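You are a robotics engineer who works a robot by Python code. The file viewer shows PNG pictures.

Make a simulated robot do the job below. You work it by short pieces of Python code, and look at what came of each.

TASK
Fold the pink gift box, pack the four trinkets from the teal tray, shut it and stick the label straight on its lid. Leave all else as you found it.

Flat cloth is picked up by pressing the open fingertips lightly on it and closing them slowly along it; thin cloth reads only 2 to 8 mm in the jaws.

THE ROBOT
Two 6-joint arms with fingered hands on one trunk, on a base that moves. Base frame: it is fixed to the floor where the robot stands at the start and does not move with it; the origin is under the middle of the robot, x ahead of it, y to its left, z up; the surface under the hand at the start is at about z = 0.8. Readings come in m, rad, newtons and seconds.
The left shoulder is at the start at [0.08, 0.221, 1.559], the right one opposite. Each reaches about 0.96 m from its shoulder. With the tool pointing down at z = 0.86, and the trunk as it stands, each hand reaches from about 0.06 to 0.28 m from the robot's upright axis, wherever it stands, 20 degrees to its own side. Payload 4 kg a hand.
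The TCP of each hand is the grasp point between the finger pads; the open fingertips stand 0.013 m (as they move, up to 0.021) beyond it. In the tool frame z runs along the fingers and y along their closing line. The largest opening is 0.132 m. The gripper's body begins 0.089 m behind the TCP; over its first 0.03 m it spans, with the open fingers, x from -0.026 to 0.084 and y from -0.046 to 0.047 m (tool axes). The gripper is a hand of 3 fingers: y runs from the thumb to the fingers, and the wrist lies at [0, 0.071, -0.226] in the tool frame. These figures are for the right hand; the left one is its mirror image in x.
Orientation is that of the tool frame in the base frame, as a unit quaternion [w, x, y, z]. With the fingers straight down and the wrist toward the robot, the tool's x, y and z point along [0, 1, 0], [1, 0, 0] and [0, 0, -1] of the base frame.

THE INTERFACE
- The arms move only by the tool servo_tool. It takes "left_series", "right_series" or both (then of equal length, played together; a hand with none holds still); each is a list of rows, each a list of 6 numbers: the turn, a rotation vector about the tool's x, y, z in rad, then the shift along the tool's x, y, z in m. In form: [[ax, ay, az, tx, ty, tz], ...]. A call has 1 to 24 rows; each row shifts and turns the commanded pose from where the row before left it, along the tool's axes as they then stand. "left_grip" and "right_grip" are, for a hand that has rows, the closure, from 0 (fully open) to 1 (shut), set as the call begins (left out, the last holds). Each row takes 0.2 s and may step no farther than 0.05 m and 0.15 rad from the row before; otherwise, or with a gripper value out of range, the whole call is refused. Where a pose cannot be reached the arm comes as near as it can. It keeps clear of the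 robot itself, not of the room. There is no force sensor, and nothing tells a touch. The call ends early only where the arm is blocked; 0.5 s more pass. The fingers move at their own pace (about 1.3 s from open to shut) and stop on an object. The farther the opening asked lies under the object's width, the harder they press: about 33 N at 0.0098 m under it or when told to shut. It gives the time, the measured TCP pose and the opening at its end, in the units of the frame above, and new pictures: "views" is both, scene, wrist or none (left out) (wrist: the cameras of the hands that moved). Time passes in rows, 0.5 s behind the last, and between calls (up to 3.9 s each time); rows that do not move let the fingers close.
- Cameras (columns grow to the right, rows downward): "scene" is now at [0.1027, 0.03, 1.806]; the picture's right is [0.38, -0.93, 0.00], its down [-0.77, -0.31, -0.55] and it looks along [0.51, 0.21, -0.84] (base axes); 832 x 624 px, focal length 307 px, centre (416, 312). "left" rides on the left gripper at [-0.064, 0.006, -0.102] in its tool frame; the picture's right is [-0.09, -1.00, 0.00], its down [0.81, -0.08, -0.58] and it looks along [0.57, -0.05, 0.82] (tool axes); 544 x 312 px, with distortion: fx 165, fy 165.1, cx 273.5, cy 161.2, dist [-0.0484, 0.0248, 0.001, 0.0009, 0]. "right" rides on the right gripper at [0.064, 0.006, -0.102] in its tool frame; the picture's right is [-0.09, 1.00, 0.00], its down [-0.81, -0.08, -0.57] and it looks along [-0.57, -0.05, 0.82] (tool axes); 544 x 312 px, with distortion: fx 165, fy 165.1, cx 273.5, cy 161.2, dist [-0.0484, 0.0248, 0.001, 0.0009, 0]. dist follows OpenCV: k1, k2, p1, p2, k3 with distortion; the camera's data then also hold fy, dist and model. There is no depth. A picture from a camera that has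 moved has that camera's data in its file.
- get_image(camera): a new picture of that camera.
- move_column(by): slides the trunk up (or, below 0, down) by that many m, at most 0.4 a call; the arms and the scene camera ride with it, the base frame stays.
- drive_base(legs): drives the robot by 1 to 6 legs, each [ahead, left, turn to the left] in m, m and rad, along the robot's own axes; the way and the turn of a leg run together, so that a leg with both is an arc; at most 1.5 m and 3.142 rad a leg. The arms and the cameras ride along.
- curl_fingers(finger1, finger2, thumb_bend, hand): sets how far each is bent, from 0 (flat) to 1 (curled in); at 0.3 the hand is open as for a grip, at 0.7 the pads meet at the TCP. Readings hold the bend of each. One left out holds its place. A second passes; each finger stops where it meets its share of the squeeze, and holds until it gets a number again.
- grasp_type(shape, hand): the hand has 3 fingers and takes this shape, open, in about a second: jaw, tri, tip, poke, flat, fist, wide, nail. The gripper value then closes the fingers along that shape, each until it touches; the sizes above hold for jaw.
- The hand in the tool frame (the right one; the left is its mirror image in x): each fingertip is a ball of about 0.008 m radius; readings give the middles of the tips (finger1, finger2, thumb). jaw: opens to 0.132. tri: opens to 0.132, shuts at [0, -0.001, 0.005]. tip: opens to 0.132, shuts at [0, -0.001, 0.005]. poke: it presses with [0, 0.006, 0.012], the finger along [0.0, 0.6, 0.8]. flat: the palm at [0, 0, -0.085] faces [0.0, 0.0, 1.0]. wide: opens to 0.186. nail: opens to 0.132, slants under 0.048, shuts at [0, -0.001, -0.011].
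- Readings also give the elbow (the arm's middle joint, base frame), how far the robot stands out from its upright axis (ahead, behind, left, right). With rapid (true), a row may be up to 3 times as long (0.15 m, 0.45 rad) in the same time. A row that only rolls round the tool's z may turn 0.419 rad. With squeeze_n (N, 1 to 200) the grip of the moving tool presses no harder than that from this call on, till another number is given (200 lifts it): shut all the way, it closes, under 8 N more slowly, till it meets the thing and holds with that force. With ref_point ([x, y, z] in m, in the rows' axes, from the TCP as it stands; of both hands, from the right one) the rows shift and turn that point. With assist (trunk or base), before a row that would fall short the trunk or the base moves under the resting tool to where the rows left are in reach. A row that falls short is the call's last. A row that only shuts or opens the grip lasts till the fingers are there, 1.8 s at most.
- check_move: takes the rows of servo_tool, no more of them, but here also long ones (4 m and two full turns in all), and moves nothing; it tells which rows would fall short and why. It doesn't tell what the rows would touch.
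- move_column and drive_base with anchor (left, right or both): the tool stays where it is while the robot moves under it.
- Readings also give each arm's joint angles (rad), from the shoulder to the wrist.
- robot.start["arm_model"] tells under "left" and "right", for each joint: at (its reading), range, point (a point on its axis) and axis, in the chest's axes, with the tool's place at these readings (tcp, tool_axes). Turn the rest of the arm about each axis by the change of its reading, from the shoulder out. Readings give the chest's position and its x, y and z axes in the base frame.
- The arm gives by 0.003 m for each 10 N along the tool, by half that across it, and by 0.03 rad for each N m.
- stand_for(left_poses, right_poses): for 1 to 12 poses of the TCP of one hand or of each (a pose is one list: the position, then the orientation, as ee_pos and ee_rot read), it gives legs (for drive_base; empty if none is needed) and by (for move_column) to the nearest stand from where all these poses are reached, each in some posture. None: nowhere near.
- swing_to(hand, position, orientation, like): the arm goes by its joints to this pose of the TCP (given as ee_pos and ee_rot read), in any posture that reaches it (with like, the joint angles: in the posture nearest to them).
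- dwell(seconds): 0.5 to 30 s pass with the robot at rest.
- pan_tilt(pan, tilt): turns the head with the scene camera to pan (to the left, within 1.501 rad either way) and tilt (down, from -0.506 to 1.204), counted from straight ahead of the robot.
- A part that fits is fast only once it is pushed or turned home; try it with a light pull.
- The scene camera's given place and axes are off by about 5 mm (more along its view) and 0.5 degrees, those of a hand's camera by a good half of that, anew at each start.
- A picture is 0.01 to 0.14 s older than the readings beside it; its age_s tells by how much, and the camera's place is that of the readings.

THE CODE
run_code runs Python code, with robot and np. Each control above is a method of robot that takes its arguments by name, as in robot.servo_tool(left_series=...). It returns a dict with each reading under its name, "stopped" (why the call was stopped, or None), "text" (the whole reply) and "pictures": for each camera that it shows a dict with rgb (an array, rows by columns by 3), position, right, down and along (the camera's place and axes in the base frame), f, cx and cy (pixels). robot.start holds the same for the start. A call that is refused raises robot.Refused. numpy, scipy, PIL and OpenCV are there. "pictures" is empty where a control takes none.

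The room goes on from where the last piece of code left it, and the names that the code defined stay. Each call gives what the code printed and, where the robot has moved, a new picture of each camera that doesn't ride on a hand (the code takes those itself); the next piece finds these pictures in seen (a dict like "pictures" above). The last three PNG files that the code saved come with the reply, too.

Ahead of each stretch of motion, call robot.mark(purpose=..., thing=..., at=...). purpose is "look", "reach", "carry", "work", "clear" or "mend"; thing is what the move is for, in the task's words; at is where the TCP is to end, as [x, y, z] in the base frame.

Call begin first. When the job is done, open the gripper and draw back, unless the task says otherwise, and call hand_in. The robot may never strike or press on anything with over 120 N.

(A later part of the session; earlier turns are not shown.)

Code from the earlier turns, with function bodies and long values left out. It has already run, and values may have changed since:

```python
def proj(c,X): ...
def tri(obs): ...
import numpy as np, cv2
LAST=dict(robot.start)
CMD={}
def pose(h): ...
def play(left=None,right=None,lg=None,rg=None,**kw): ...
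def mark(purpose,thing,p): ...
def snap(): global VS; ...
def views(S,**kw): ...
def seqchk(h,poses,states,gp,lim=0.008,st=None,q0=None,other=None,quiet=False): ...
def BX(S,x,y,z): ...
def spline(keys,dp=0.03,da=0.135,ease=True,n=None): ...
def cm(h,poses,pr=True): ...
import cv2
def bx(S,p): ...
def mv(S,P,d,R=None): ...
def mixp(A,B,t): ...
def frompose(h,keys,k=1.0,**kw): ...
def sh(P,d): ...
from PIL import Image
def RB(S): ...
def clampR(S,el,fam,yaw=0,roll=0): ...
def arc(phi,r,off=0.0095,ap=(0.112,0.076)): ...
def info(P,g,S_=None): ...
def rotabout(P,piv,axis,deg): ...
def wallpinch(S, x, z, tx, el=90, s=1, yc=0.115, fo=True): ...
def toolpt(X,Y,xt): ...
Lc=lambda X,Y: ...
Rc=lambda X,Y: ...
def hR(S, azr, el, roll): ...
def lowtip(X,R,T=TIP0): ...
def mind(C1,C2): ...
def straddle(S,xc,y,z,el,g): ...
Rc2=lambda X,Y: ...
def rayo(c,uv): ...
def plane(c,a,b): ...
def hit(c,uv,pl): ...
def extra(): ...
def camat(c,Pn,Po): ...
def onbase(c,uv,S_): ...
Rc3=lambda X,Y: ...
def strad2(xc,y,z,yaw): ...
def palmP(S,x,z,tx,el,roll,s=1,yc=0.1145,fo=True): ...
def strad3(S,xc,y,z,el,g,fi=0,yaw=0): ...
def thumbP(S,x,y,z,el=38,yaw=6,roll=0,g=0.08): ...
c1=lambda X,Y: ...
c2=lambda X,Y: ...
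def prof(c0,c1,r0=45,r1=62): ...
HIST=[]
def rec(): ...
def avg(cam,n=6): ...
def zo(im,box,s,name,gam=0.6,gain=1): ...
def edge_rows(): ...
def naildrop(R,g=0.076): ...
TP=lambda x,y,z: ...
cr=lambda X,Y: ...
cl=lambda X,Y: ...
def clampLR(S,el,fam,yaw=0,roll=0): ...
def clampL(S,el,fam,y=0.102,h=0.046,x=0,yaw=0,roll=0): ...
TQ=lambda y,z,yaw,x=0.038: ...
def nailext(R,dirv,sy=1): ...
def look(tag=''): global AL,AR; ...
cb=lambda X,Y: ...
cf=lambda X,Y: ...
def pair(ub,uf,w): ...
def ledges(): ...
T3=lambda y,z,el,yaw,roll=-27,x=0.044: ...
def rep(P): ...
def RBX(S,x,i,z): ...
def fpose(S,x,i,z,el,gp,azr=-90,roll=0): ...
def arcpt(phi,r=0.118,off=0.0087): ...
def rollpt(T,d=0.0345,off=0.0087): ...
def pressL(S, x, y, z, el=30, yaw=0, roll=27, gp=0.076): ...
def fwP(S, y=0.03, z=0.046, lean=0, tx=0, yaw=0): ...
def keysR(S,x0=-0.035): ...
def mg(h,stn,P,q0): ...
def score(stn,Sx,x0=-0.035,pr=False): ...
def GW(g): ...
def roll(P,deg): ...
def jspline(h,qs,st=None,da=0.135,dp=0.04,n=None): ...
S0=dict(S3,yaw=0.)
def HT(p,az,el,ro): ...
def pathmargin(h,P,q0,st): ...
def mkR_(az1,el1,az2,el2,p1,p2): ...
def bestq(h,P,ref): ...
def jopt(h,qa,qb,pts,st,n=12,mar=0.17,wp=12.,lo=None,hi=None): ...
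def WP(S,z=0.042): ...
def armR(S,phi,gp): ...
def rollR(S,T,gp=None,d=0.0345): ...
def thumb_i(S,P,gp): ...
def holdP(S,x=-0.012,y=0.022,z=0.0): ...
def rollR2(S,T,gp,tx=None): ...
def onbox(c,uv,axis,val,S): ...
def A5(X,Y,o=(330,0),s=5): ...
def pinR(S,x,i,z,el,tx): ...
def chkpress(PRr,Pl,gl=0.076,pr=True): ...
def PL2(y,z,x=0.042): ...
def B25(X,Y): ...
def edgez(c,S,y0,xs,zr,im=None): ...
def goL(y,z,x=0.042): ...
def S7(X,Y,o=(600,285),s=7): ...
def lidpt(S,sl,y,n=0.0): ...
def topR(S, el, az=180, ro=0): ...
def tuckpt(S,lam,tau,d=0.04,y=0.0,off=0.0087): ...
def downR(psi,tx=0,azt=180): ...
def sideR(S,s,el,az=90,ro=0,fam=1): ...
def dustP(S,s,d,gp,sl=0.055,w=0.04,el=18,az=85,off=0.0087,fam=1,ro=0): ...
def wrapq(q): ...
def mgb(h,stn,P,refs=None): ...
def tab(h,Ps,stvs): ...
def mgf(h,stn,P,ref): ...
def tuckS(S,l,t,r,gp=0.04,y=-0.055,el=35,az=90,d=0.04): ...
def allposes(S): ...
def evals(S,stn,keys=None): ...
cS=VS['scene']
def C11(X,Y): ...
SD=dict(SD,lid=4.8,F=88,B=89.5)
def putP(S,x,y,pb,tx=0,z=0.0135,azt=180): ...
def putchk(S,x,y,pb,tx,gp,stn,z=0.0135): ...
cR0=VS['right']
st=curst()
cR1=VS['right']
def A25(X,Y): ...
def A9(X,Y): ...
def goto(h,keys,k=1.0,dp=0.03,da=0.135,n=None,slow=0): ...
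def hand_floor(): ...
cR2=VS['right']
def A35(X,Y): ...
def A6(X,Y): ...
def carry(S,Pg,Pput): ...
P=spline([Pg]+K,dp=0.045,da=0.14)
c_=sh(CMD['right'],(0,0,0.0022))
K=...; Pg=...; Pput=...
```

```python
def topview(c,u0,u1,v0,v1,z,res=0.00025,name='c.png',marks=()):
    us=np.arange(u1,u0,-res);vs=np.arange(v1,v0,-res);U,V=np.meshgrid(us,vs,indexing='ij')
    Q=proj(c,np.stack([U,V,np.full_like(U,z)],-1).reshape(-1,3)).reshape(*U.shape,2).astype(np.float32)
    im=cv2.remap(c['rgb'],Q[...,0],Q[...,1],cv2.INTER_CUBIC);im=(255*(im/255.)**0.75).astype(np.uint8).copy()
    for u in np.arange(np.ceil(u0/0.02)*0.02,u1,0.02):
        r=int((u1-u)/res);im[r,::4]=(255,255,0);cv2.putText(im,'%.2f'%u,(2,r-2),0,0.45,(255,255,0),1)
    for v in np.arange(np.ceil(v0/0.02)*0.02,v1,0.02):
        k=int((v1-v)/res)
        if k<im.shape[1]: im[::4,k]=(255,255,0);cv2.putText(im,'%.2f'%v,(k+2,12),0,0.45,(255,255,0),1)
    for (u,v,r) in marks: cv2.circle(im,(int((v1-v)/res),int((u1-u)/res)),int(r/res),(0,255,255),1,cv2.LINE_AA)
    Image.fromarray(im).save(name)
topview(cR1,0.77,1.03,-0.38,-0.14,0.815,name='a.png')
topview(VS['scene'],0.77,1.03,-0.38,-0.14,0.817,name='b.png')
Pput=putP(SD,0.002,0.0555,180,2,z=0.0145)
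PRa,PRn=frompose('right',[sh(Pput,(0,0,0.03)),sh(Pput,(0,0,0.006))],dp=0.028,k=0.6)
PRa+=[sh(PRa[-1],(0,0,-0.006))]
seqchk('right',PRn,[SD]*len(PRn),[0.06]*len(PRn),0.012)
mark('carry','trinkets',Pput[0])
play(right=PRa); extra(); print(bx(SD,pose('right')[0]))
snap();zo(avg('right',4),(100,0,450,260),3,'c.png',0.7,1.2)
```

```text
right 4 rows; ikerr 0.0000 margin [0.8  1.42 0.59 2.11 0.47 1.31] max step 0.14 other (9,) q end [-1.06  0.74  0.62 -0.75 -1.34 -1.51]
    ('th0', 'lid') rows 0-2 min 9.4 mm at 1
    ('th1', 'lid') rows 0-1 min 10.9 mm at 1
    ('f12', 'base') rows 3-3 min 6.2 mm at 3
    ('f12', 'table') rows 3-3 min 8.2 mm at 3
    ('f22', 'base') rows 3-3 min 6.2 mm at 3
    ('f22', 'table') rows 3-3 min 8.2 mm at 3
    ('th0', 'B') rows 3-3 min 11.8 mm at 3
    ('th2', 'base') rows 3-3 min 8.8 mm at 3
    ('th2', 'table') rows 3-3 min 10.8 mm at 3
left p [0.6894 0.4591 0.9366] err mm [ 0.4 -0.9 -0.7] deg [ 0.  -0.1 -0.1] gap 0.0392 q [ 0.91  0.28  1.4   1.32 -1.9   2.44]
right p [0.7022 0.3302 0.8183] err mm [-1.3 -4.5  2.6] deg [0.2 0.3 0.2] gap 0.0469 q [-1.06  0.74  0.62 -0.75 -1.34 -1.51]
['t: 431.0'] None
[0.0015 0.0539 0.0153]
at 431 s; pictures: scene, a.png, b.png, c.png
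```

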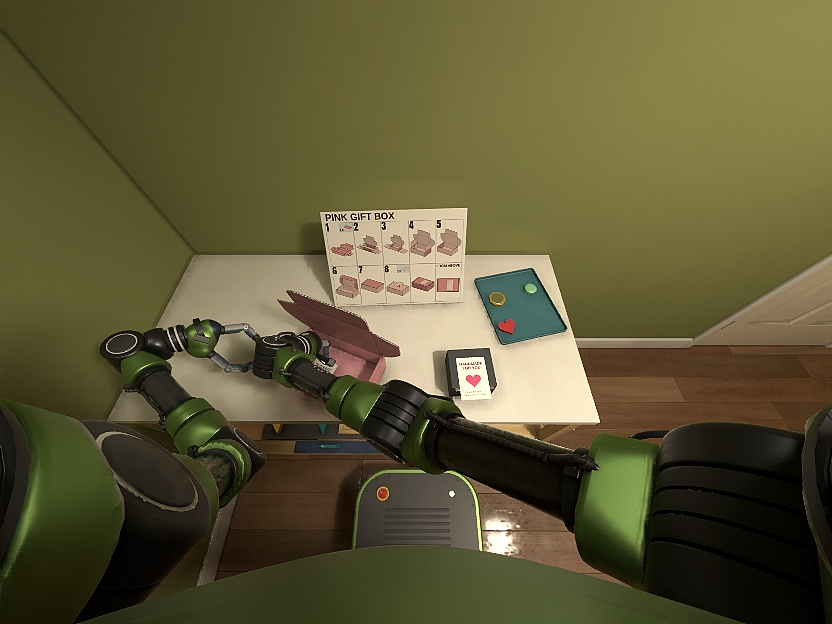

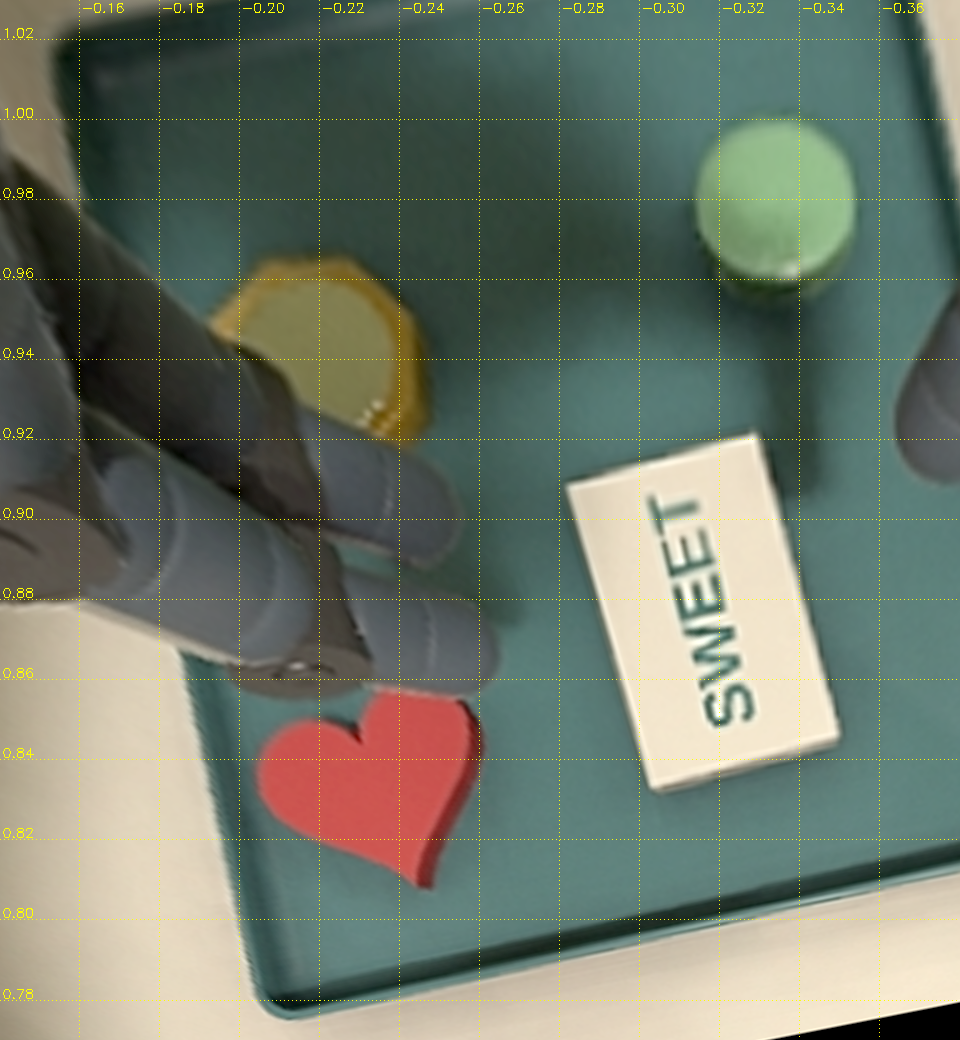

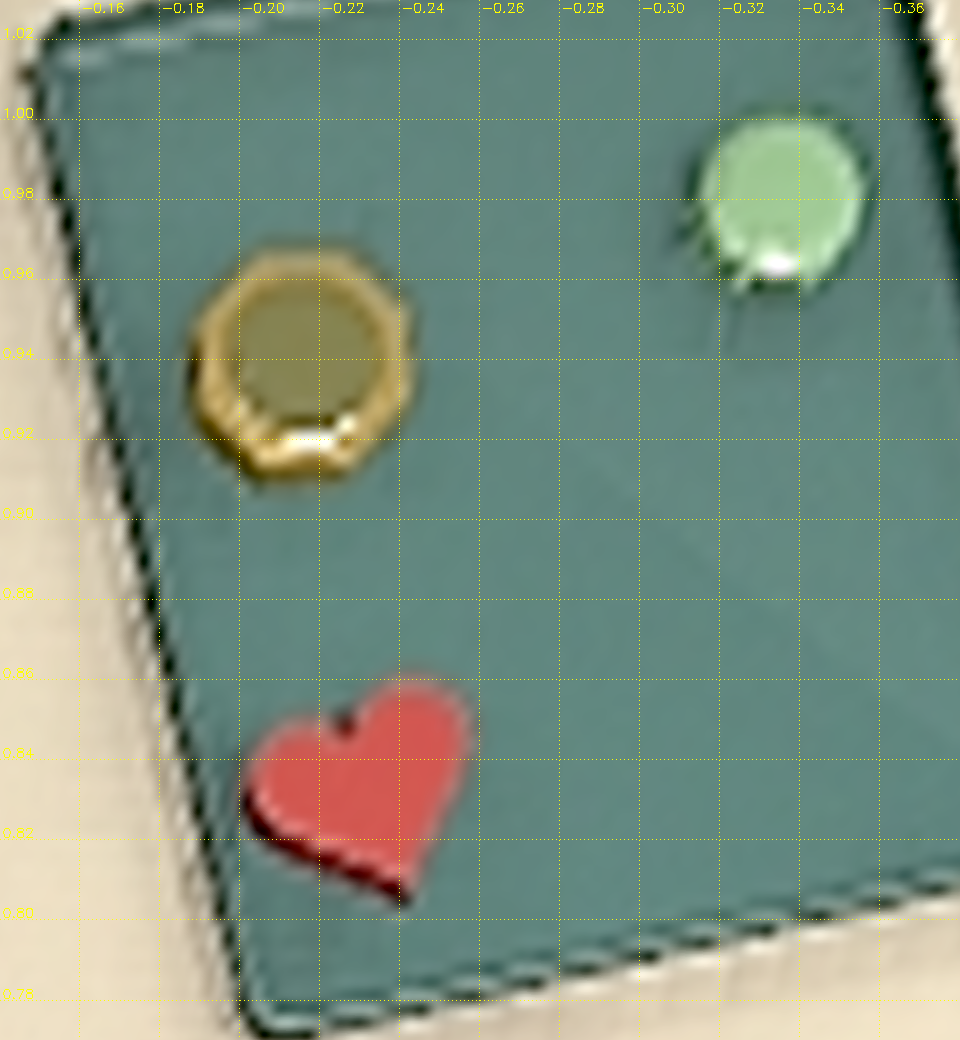

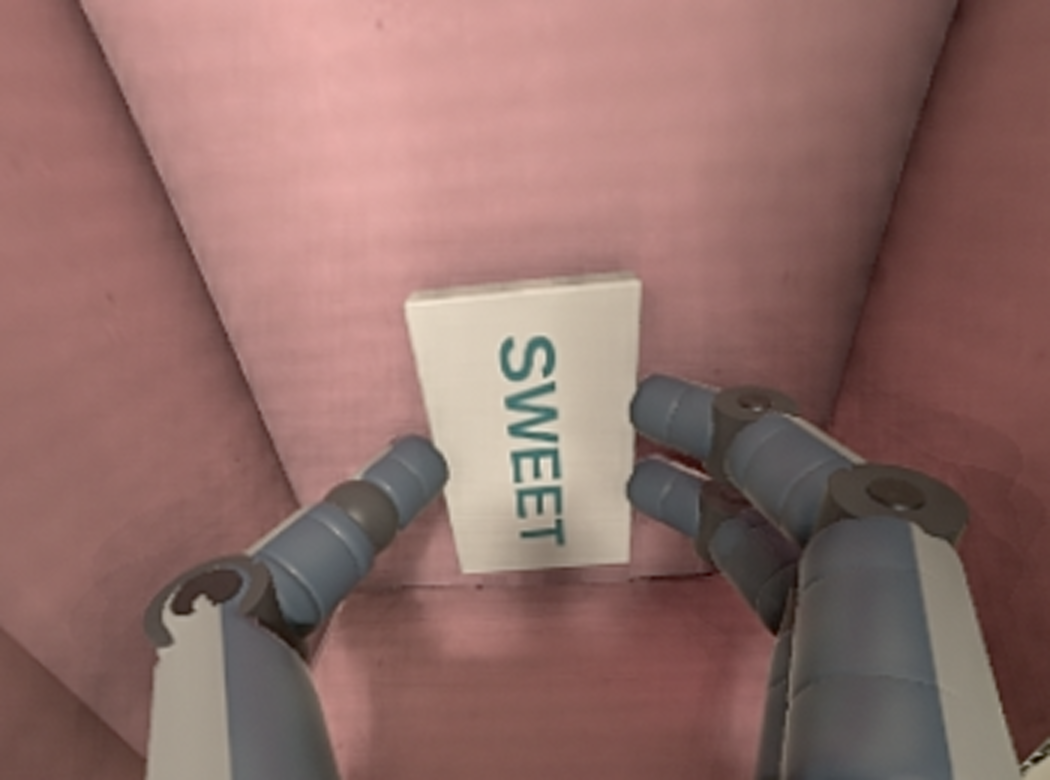

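```python
def back(S,Pg):
    p0=pose('right');y0=bx(S,p0[0])[1]
    Pin=mv(S,p0,(-0.003,0,0.088-max(0,bx(S,p0[0])[2]-0.015)))
    v3=(BX(S,-0.018,min(-0.11,y0-0.06),0.115),p0[1])
    v2=(BX(S,-0.016,-0.235,0.125),mixp(p0,Pg,0.1)[1])
    v1=(np.array([0.735,-0.14,0.93]),mixp(p0,Pg,0.6)[1])
    return [Pin,v3,v2,v1,Pg]
def release_and_go(S,Pnext,gp,gseq=None):
    c_=CMD['right']
    K=back(S,Pnext)
    PRa,PRn=frompose('right',K,dp=0.045,da=0.14,k=0)
    seqchk('right',PRn,[S]*len(PRn),[gp]*len(PRn),0.012)
    return [c_,sh(c_,(0,0,0.003))]+PRa
Pr=(np.array([0.940,-0.2185,0.8195]),downR(160,0))
rows=release_and_go(SD,sh(Pr,(-0.004,0,0.05)),0.06)
print(len(rows))
if cm('right',rows[:24]):
    mark('reach','trinkets',Pr[0])
    play(right=rows,rg=GW(0.06)); extra()
snap()
topview(VS['right'],0.77,1.03,-0.38,-0.14,0.817,name='a.png')
zo(avg('right',4),(0,0,544,312),2.5,'b.png',0.8,1.0)
```

```text
right 21 rows; ikerr 0.0001 margin [0.8  0.92 0.29 2.11 0.17 0.2 ] max step 0.23 other (9,) q end [ 0.05  0.45  1.27 -0.22 -1.05 -2.8 ]
    ('th0', 'lid') rows 0-1 min 9.0 mm at 1
    ('th1', 'lid') rows 1-1 min 10.5 mm at 1
23
   CM: every row is in reach
left p [0.6893 0.4594 0.9366] err mm [ 0.4 -0.6 -0.7] deg [ 0.  -0.1 -0.1] gap 0.0392 q [ 0.91  0.28  1.4   1.32 -1.9   2.44]
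right p [ 0.9352 -0.2196  0.8689] err mm [-0.8 -1.1 -0.6] deg [ 0.  -0.  -0.3] gap 0.0602 q [ 0.05  0.43  1.3  -0.22 -1.06 -2.8 ]
['t: 437.2'] None
at 437 s; pictures: scene, a.png, b.png
```

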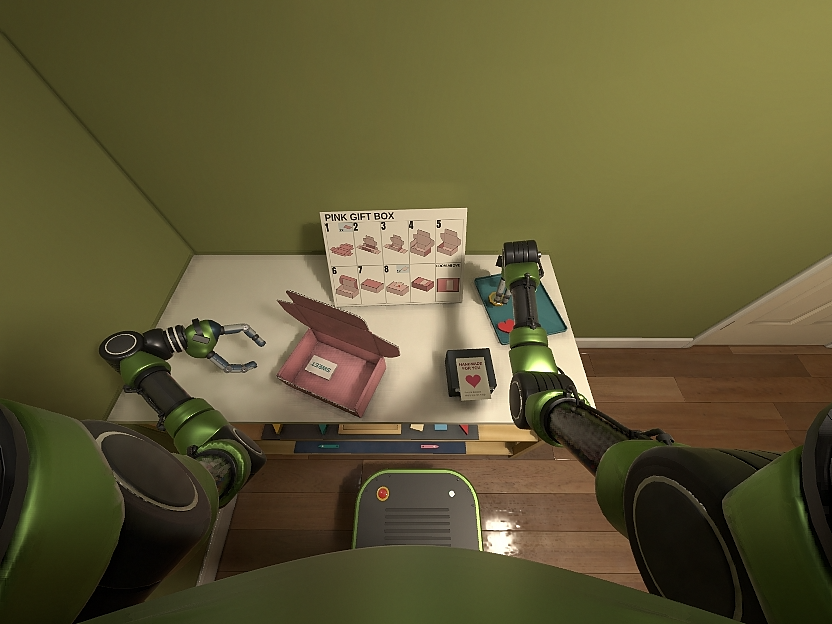

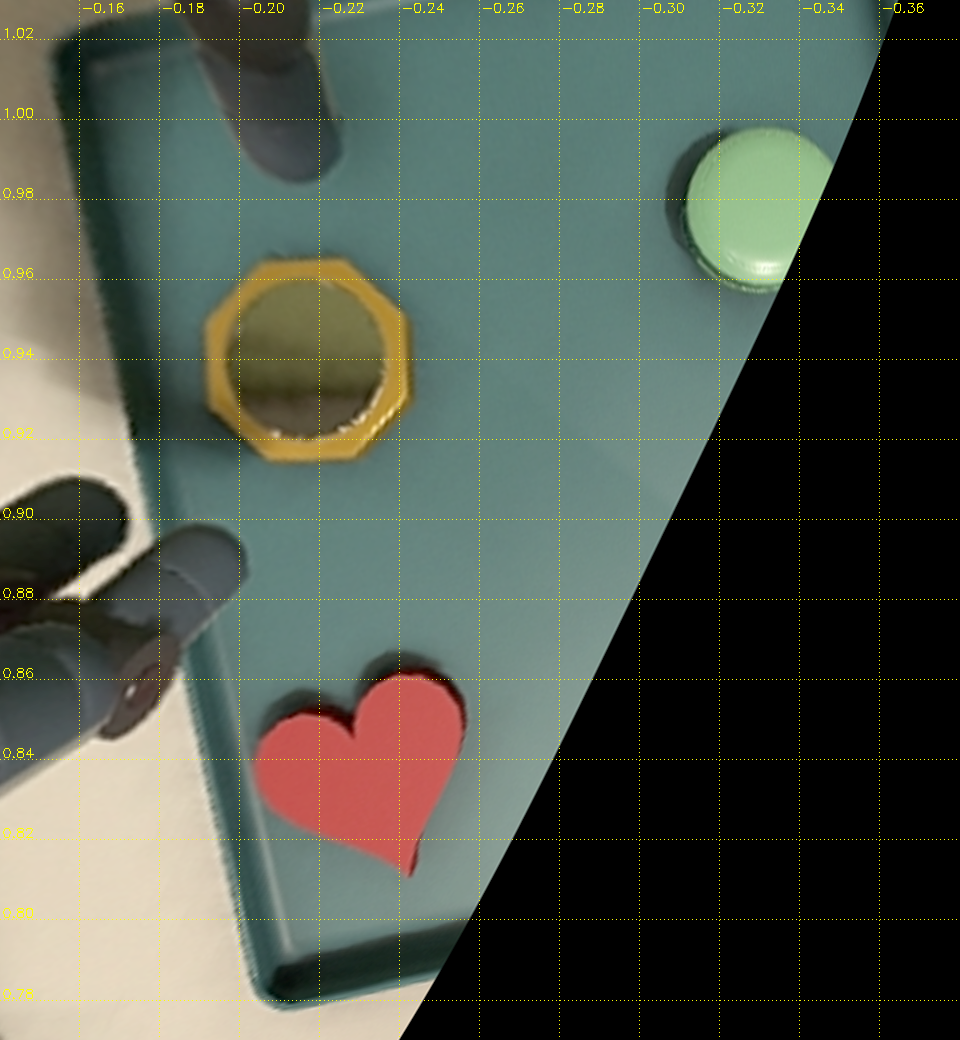

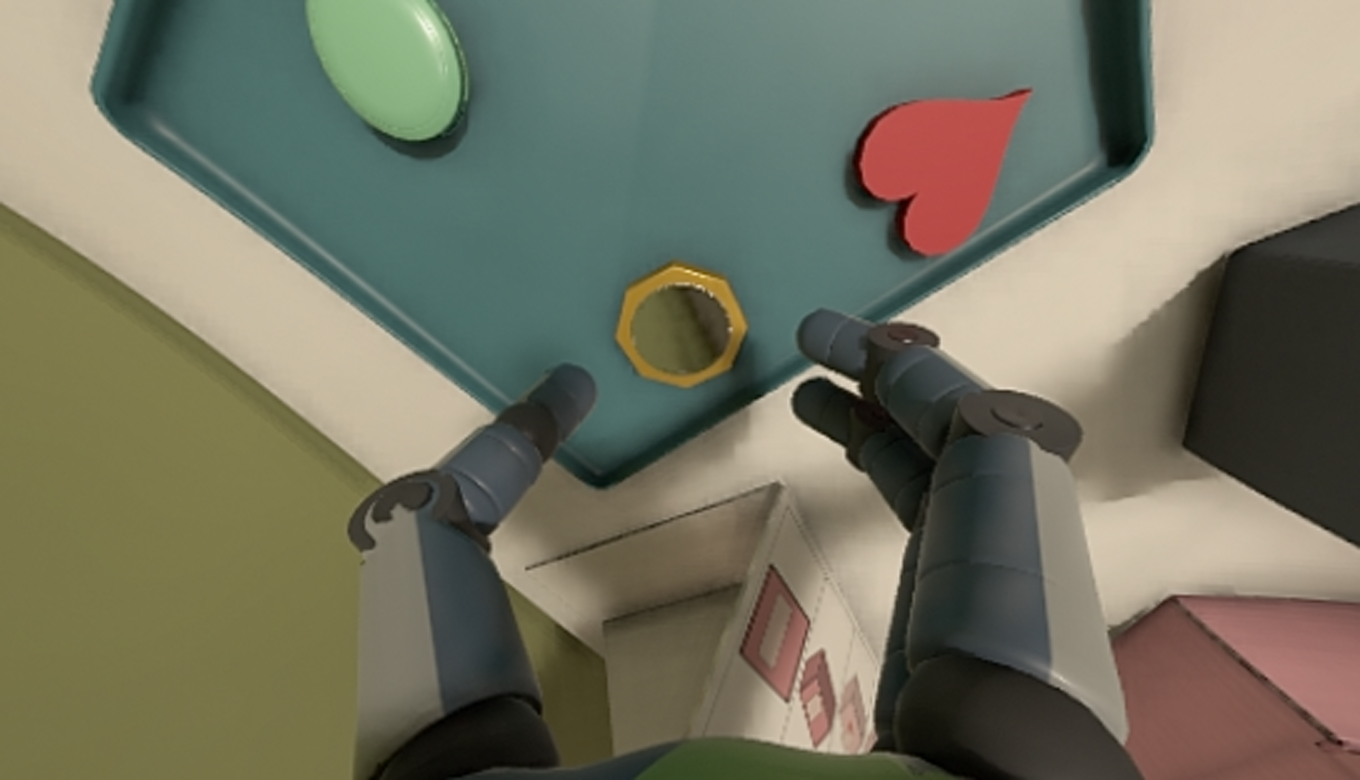

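```python
def pick(Pg,gopen,lo,hi,sq=11):
    PRa,PRn=frompose('right',[sh(Pg,(0,0,0.018)),sh(Pg,(0,0,0.004))],dp=0.022,k=0.8)
    PRa.append(sh(PRa[-1],(0,0,-0.0048)))
    mark('reach','trinkets',Pg[0])
    play(right=PRa,rg=GW(gopen),squeeze_n=sq); print('tips z',hand_floor(),'err',pose('right')[0]-Pg[0])
    if LAST['stopped'] or np.abs(pose('right')[0]-Pg[0]).max()>0.0035: return False
    dz=float(np.clip(Pg[0][2]-pose('right')[0][2],-0.0015,0.002))
    c_=sh(CMD['right'],(0,0,dz))
    play(right=[c_,c_,c_],rg=1.0,squeeze_n=sq); print('tips z',hand_floor(),LAST['right_fingertips'])
    return lo<LAST['right_finger_gap']<hi
Pr=(np.array([0.9405,-0.217,0.8192]),downR(161,0))
ok=pick(Pr,0.066,0.044,0.058);print(ok)
snap();zo(avg('right',4),(100,0,450,260),3.5,'a.png',0.8,1.0)
```

```text
left p [0.6897 0.4594 0.9365] err mm [ 0.8 -0.6 -0.8] deg [ 0.  -0.1 -0.1] gap 0.0392 q [ 0.91  0.29  1.4   1.32 -1.9   2.44]
right p [ 0.9401 -0.2186  0.8183] err mm [-1.  -2.4 -0.6] deg [-0.1  0.2 -0.1] gap 0.0648 q [ 0.05  0.45  1.12 -0.23 -0.9  -2.78]
tips z [0.8129 0.8142 0.814 ] err [-0.0004 -0.0016 -0.0009]
left p [0.6898 0.4594 0.9365] err mm [ 0.9 -0.6 -0.8] deg [ 0.  -0.1 -0.1] gap 0.0392 q [ 0.91  0.29  1.4   1.32 -1.9   2.44]
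right p [ 0.94   -0.2189  0.8186] err mm [-1.1 -2.8 -1.2] deg [-0.1  0.2 -0.2] gap 0.0473 q [ 0.05  0.45  1.12 -0.23 -0.9  -2.79]
tips z [0.8139 0.814  0.8151] [[0.012, 0.028, 0.0048], [-0.0115, 0.0331, 0.0047], [-0.0002, -0.0325, 0.0034]]
True
at 440 s; pictures: scene, a.png
```

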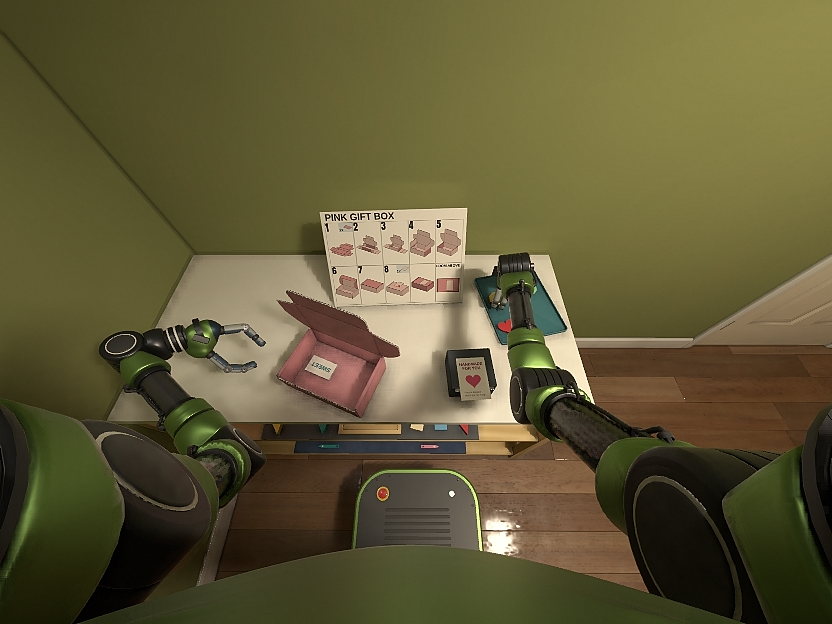

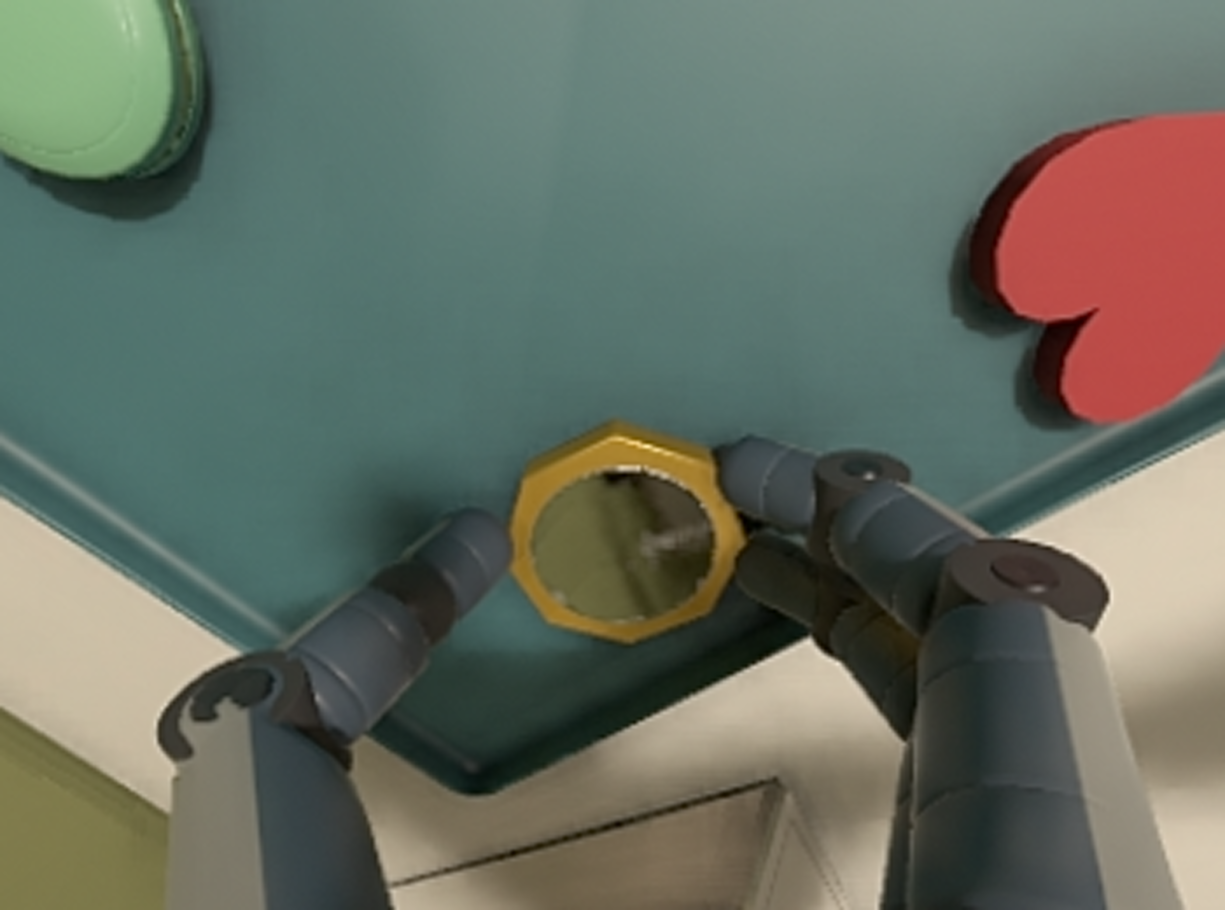

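```python
def carry_put(S,Pput,hover=0.03):
    Pg=pose('right');c_=CMD['right']
    K=carry(S,Pg,Pput)+[sh(Pput,(0,0,hover))]
    PRa,PRn=frompose('right',K,dp=0.045,da=0.14,k=0)
    PRa=[sh(c_,(0,0,0.007))]+PRa
    seqchk('right',PRn,[S]*len(PRn),[0.05]*len(PRn),0.01)
    if not cm('right',PRa[:24]): return False
    mark('carry','trinkets',Pput[0])
    g0=LAST['right_finger_gap']
    play(right=PRa); extra()
    return LAST['stopped'] is None and abs(LAST['right_finger_gap']-g0)<0.005
def setdown(S,Pput):
    PRa,PRn=frompose('right',[sh(Pput,(0,0,0.005))],n=2,k=0.85)
    PRa+=[sh(PRa[-1],(0,0,-0.0055))]
    play(right=PRa); extra(); print(bx(S,pose('right')[0]))
Pput=putP(SD,0.002,-0.024,180,2,z=0.0145)
ok=carry_put(SD,Pput);print(ok,bx(SD,pose('right')[0]))
snap();zo(avg('right',4),(100,0,450,260),3,'a.png',0.7,1.2)
```

```text
right 20 rows; ikerr 0.0000 margin [0.8  0.89 0.25 2.1  0.16 0.18] max step 0.21 other (9,) q end [-1.05  0.41  1.25 -0.73 -1.56 -1.72]
   CM: every row is in reach
left p [0.6896 0.4596 0.9363] err mm [ 0.6 -0.5 -1. ] deg [ 0.  -0.1 -0.1] gap 0.0392 q [ 0.91  0.28  1.4   1.32 -1.9   2.44]
right p [0.6699 0.259  0.8458] err mm [-1.9  0.5 -1.7] deg [ 0.1  0.  -0.2] gap 0.0002 q [-1.05  0.4   1.27 -0.73 -1.56 -1.72]
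['t: 445.1'] None
False [ 0.     -0.0243  0.0428]
at 445 s; pictures: scene, a.png
```

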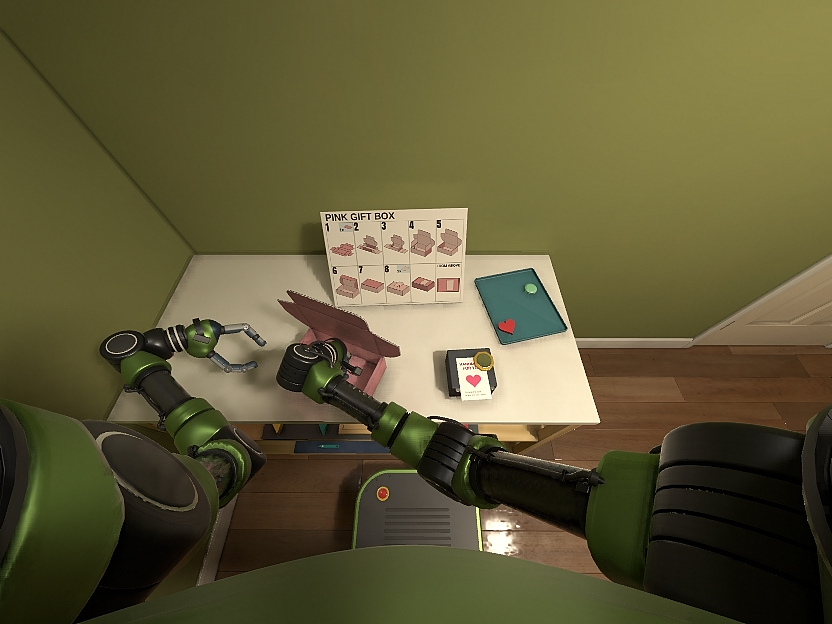

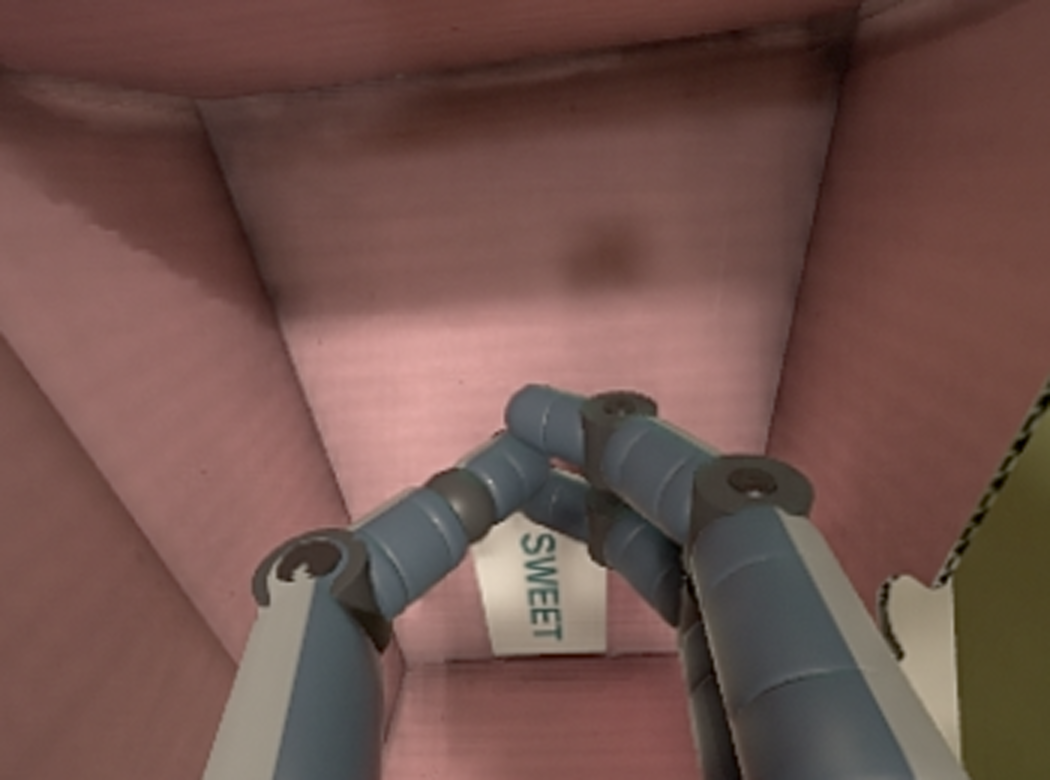

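```python
imS=avg('scene',12)
zo(imS,(435,338,510,408),14,'a.png',0.8,1.0)
topview(VS['scene'],0.57,0.77,-0.22,-0.0,0.875,res=0.0002,name='b.png')
# earlier close views of the mirror for its thickness
cm_=HIST[-2][0]['right'];zo(cm_['rgb'].astype(float),(235,110,325,195),11,'c.png',0.7,1.2)
```

```text
at 445 s; pictures: a.png, b.png, c.png
```

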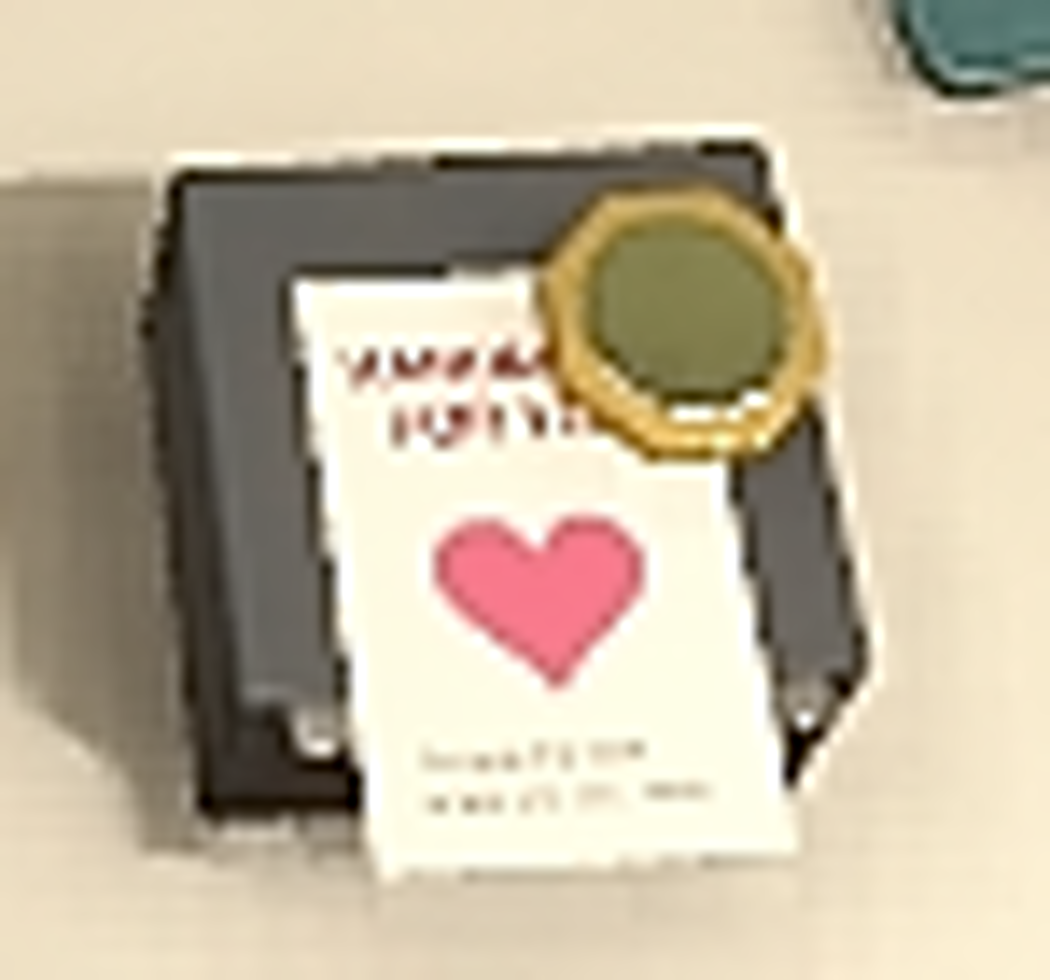

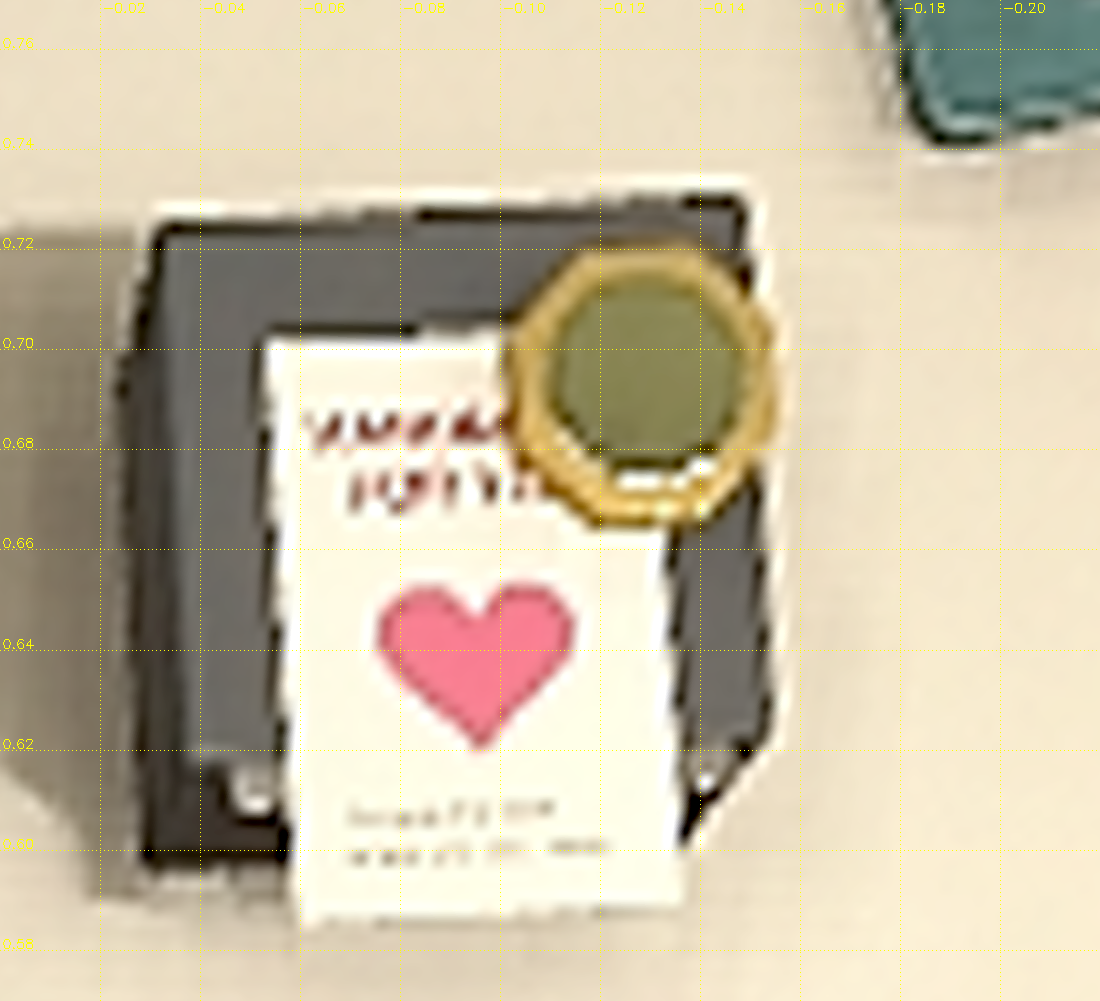

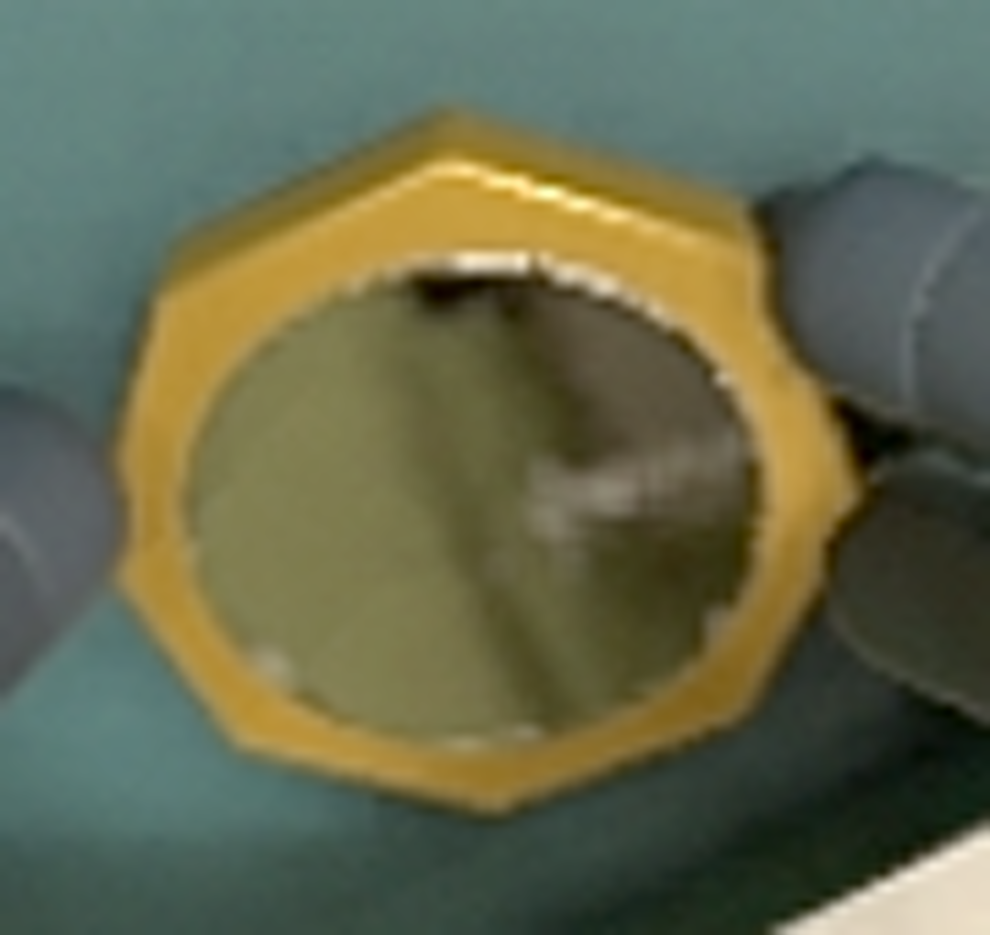

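```python
for ps,tx in ((93,0),(93,5),(105,0),(138,0)):
    for z in (0.885,0.935):
        P=(np.array([0.695,-0.129,z]),downR(ps,tx));m,q=mg('right',st,P,[0,-0.2,1.9,-0.7,-1.7,-1.5]);print(ps,tx,z,round(m,2),np.round(q,2))
for dz in (0.04,0.08):
    s_=(st[0]+np.array([0,0,dz]),st[1]);print(dz,[round(mg('right',s_,(np.array([0.695,-0.129,z]),downR(93,0)),[0,-0.2,1.9,-0.7,-1.7,-1.5])[0],2) for z in (0.885,0.935)])
def A14(X,Y): return (435+(X+.5)/14-.5,338+(Y+.5)/14-.5)
cN2=VS['scene']
for k,a,b in (('labBL',(243,653),(292,280)),('labFL',(305,955),(380,882)),('labFR',(528,995),(800,858)),('dispBL',(178,592),(182,180)),('dispBR',(490,636),(765,148)),('hearttip',(395,887),(556,690))):
    X,e=tri([(cS,*S7(*a)),(cN2,*A14(*b))]);print(k,np.round(X,4),np.round(e,4))
def B25r(X,Y): return ((X+.5)/2.5-.5,(Y-780+.5)/2.5-.5)
for k,a,b in (('hearttip',(1333,1073),(556,690)),('labBL',(1272,1193),(292,280)),('dispBL',(1250,1215),(182,180))):
    X,e=tri([(cR0,*B25r(*a)),(cN2,*A14(*b))]);print(k,np.round(X,4),np.round(e,4))
```

```text
93 0 0.885 0.02 [-0.3   0.01  1.9  -0.75 -1.98 -1.62]
93 0 0.935 -0.08 [-0.3   0.05  2.01 -0.8  -2.09 -1.74]
93 5 0.885 0.08 [-0.31 -0.04  1.95 -0.76 -1.93 -1.56]
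93 5 0.935 -0.03 [-0.31  0.    2.06 -0.8  -2.03 -1.67]
105 0 0.885 0.15 [-0.3  -0.03  1.94 -0.73 -1.86 -1.78]
105 0 0.935 0.04 [-0.3   0.02  2.05 -0.77 -1.97 -1.88]
138 0 0.885 0.5 [-0.27 -0.13  2.05 -0.57 -1.51 -2.23]
138 0 0.935 0.37 [-0.27 -0.08  2.16 -0.57 -1.64 -2.31]
0.04 [0.11, 0.0]
0.08 [0.2, 0.09]
labBL [ 0.6967 -0.0517  0.8855] [0.0008 0.0008]
labFL [ 0.5816 -0.0586  0.8844] [0.0001 0.0001]
labFR [ 0.5857 -0.1344  0.8835] [0. 0.]
dispBL [ 0.7193 -0.0323  0.8822] [0.0009 0.0009]
dispBR [ 0.7259 -0.147   0.8841] [0.0004 0.0004]
hearttip [ 0.6155 -0.0939  0.885 ] [0.0009 0.0009]
hearttip [ 0.6195 -0.0956  0.876 ] [0.0001 0.0001]
labBL [ 0.6982 -0.0518  0.8797] [0.0018 0.0018]
dispBL [ 0.7248 -0.0333  0.8728] [0.0001 0.0001]
at 445 s; pictures: none, as the robot has not moved
```

```python
Ph=(np.array([0.693,-0.127,0.928]),downR(110,3))
p0=pose('right')
K=[mv(SD,p0,(-0.004,-0.01,0.055)),(BX(SD,-0.018,-0.11,0.118),p0[1]),(BX(SD,-0.012,-0.235,0.132),mixp(p0,Ph,0.25)[1]),Ph]
PRa,PRn=frompose('right',K,dp=0.045,da=0.14,k=0)
seqchk('right',PRn,[SD]*len(PRn),[0.064]*len(PRn),0.012)
if cm('right',PRa):
    mark('mend','trinkets',Ph[0])
    play(right=PRa,rg=GW(0.064)); extra()
snap();cR3=VS['right']
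zo(avg('right',6),(100,0,544,260),3,'a.png',0.8,1.0)
topview(cR3,0.57,0.77,-0.22,-0.0,0.885,res=0.0002,name='b.png')
```

```text
right 13 rows; ikerr 0.0000 margin [0.81 0.98 0.33 2.06 0.04 1.08] max step 0.18 other (9,) q end [-0.32 -0.04  2.09 -0.75 -1.87 -1.88]
    ('th0', 'lid') rows 0-0 min 10.4 mm at 0
    ('th1', 'lid') rows 0-0 min 11.9 mm at 0
   CM: every row is in reach
left p [0.6895 0.4597 0.9365] err mm [ 0.6 -0.4 -0.8] deg [ 0.  -0.1 -0.1] gap 0.0392 q [ 0.91  0.29  1.4   1.32 -1.9   2.44]
right p [ 0.6929 -0.1294  0.927 ] err mm [-0.1 -2.4 -1. ] deg [-0.1  0.2  0. ] gap 0.0631 q [-0.31 -0.05  2.1  -0.75 -1.86 -1.89]
['t: 448.3'] None
at 448 s; pictures: scene, a.png, b.png
```

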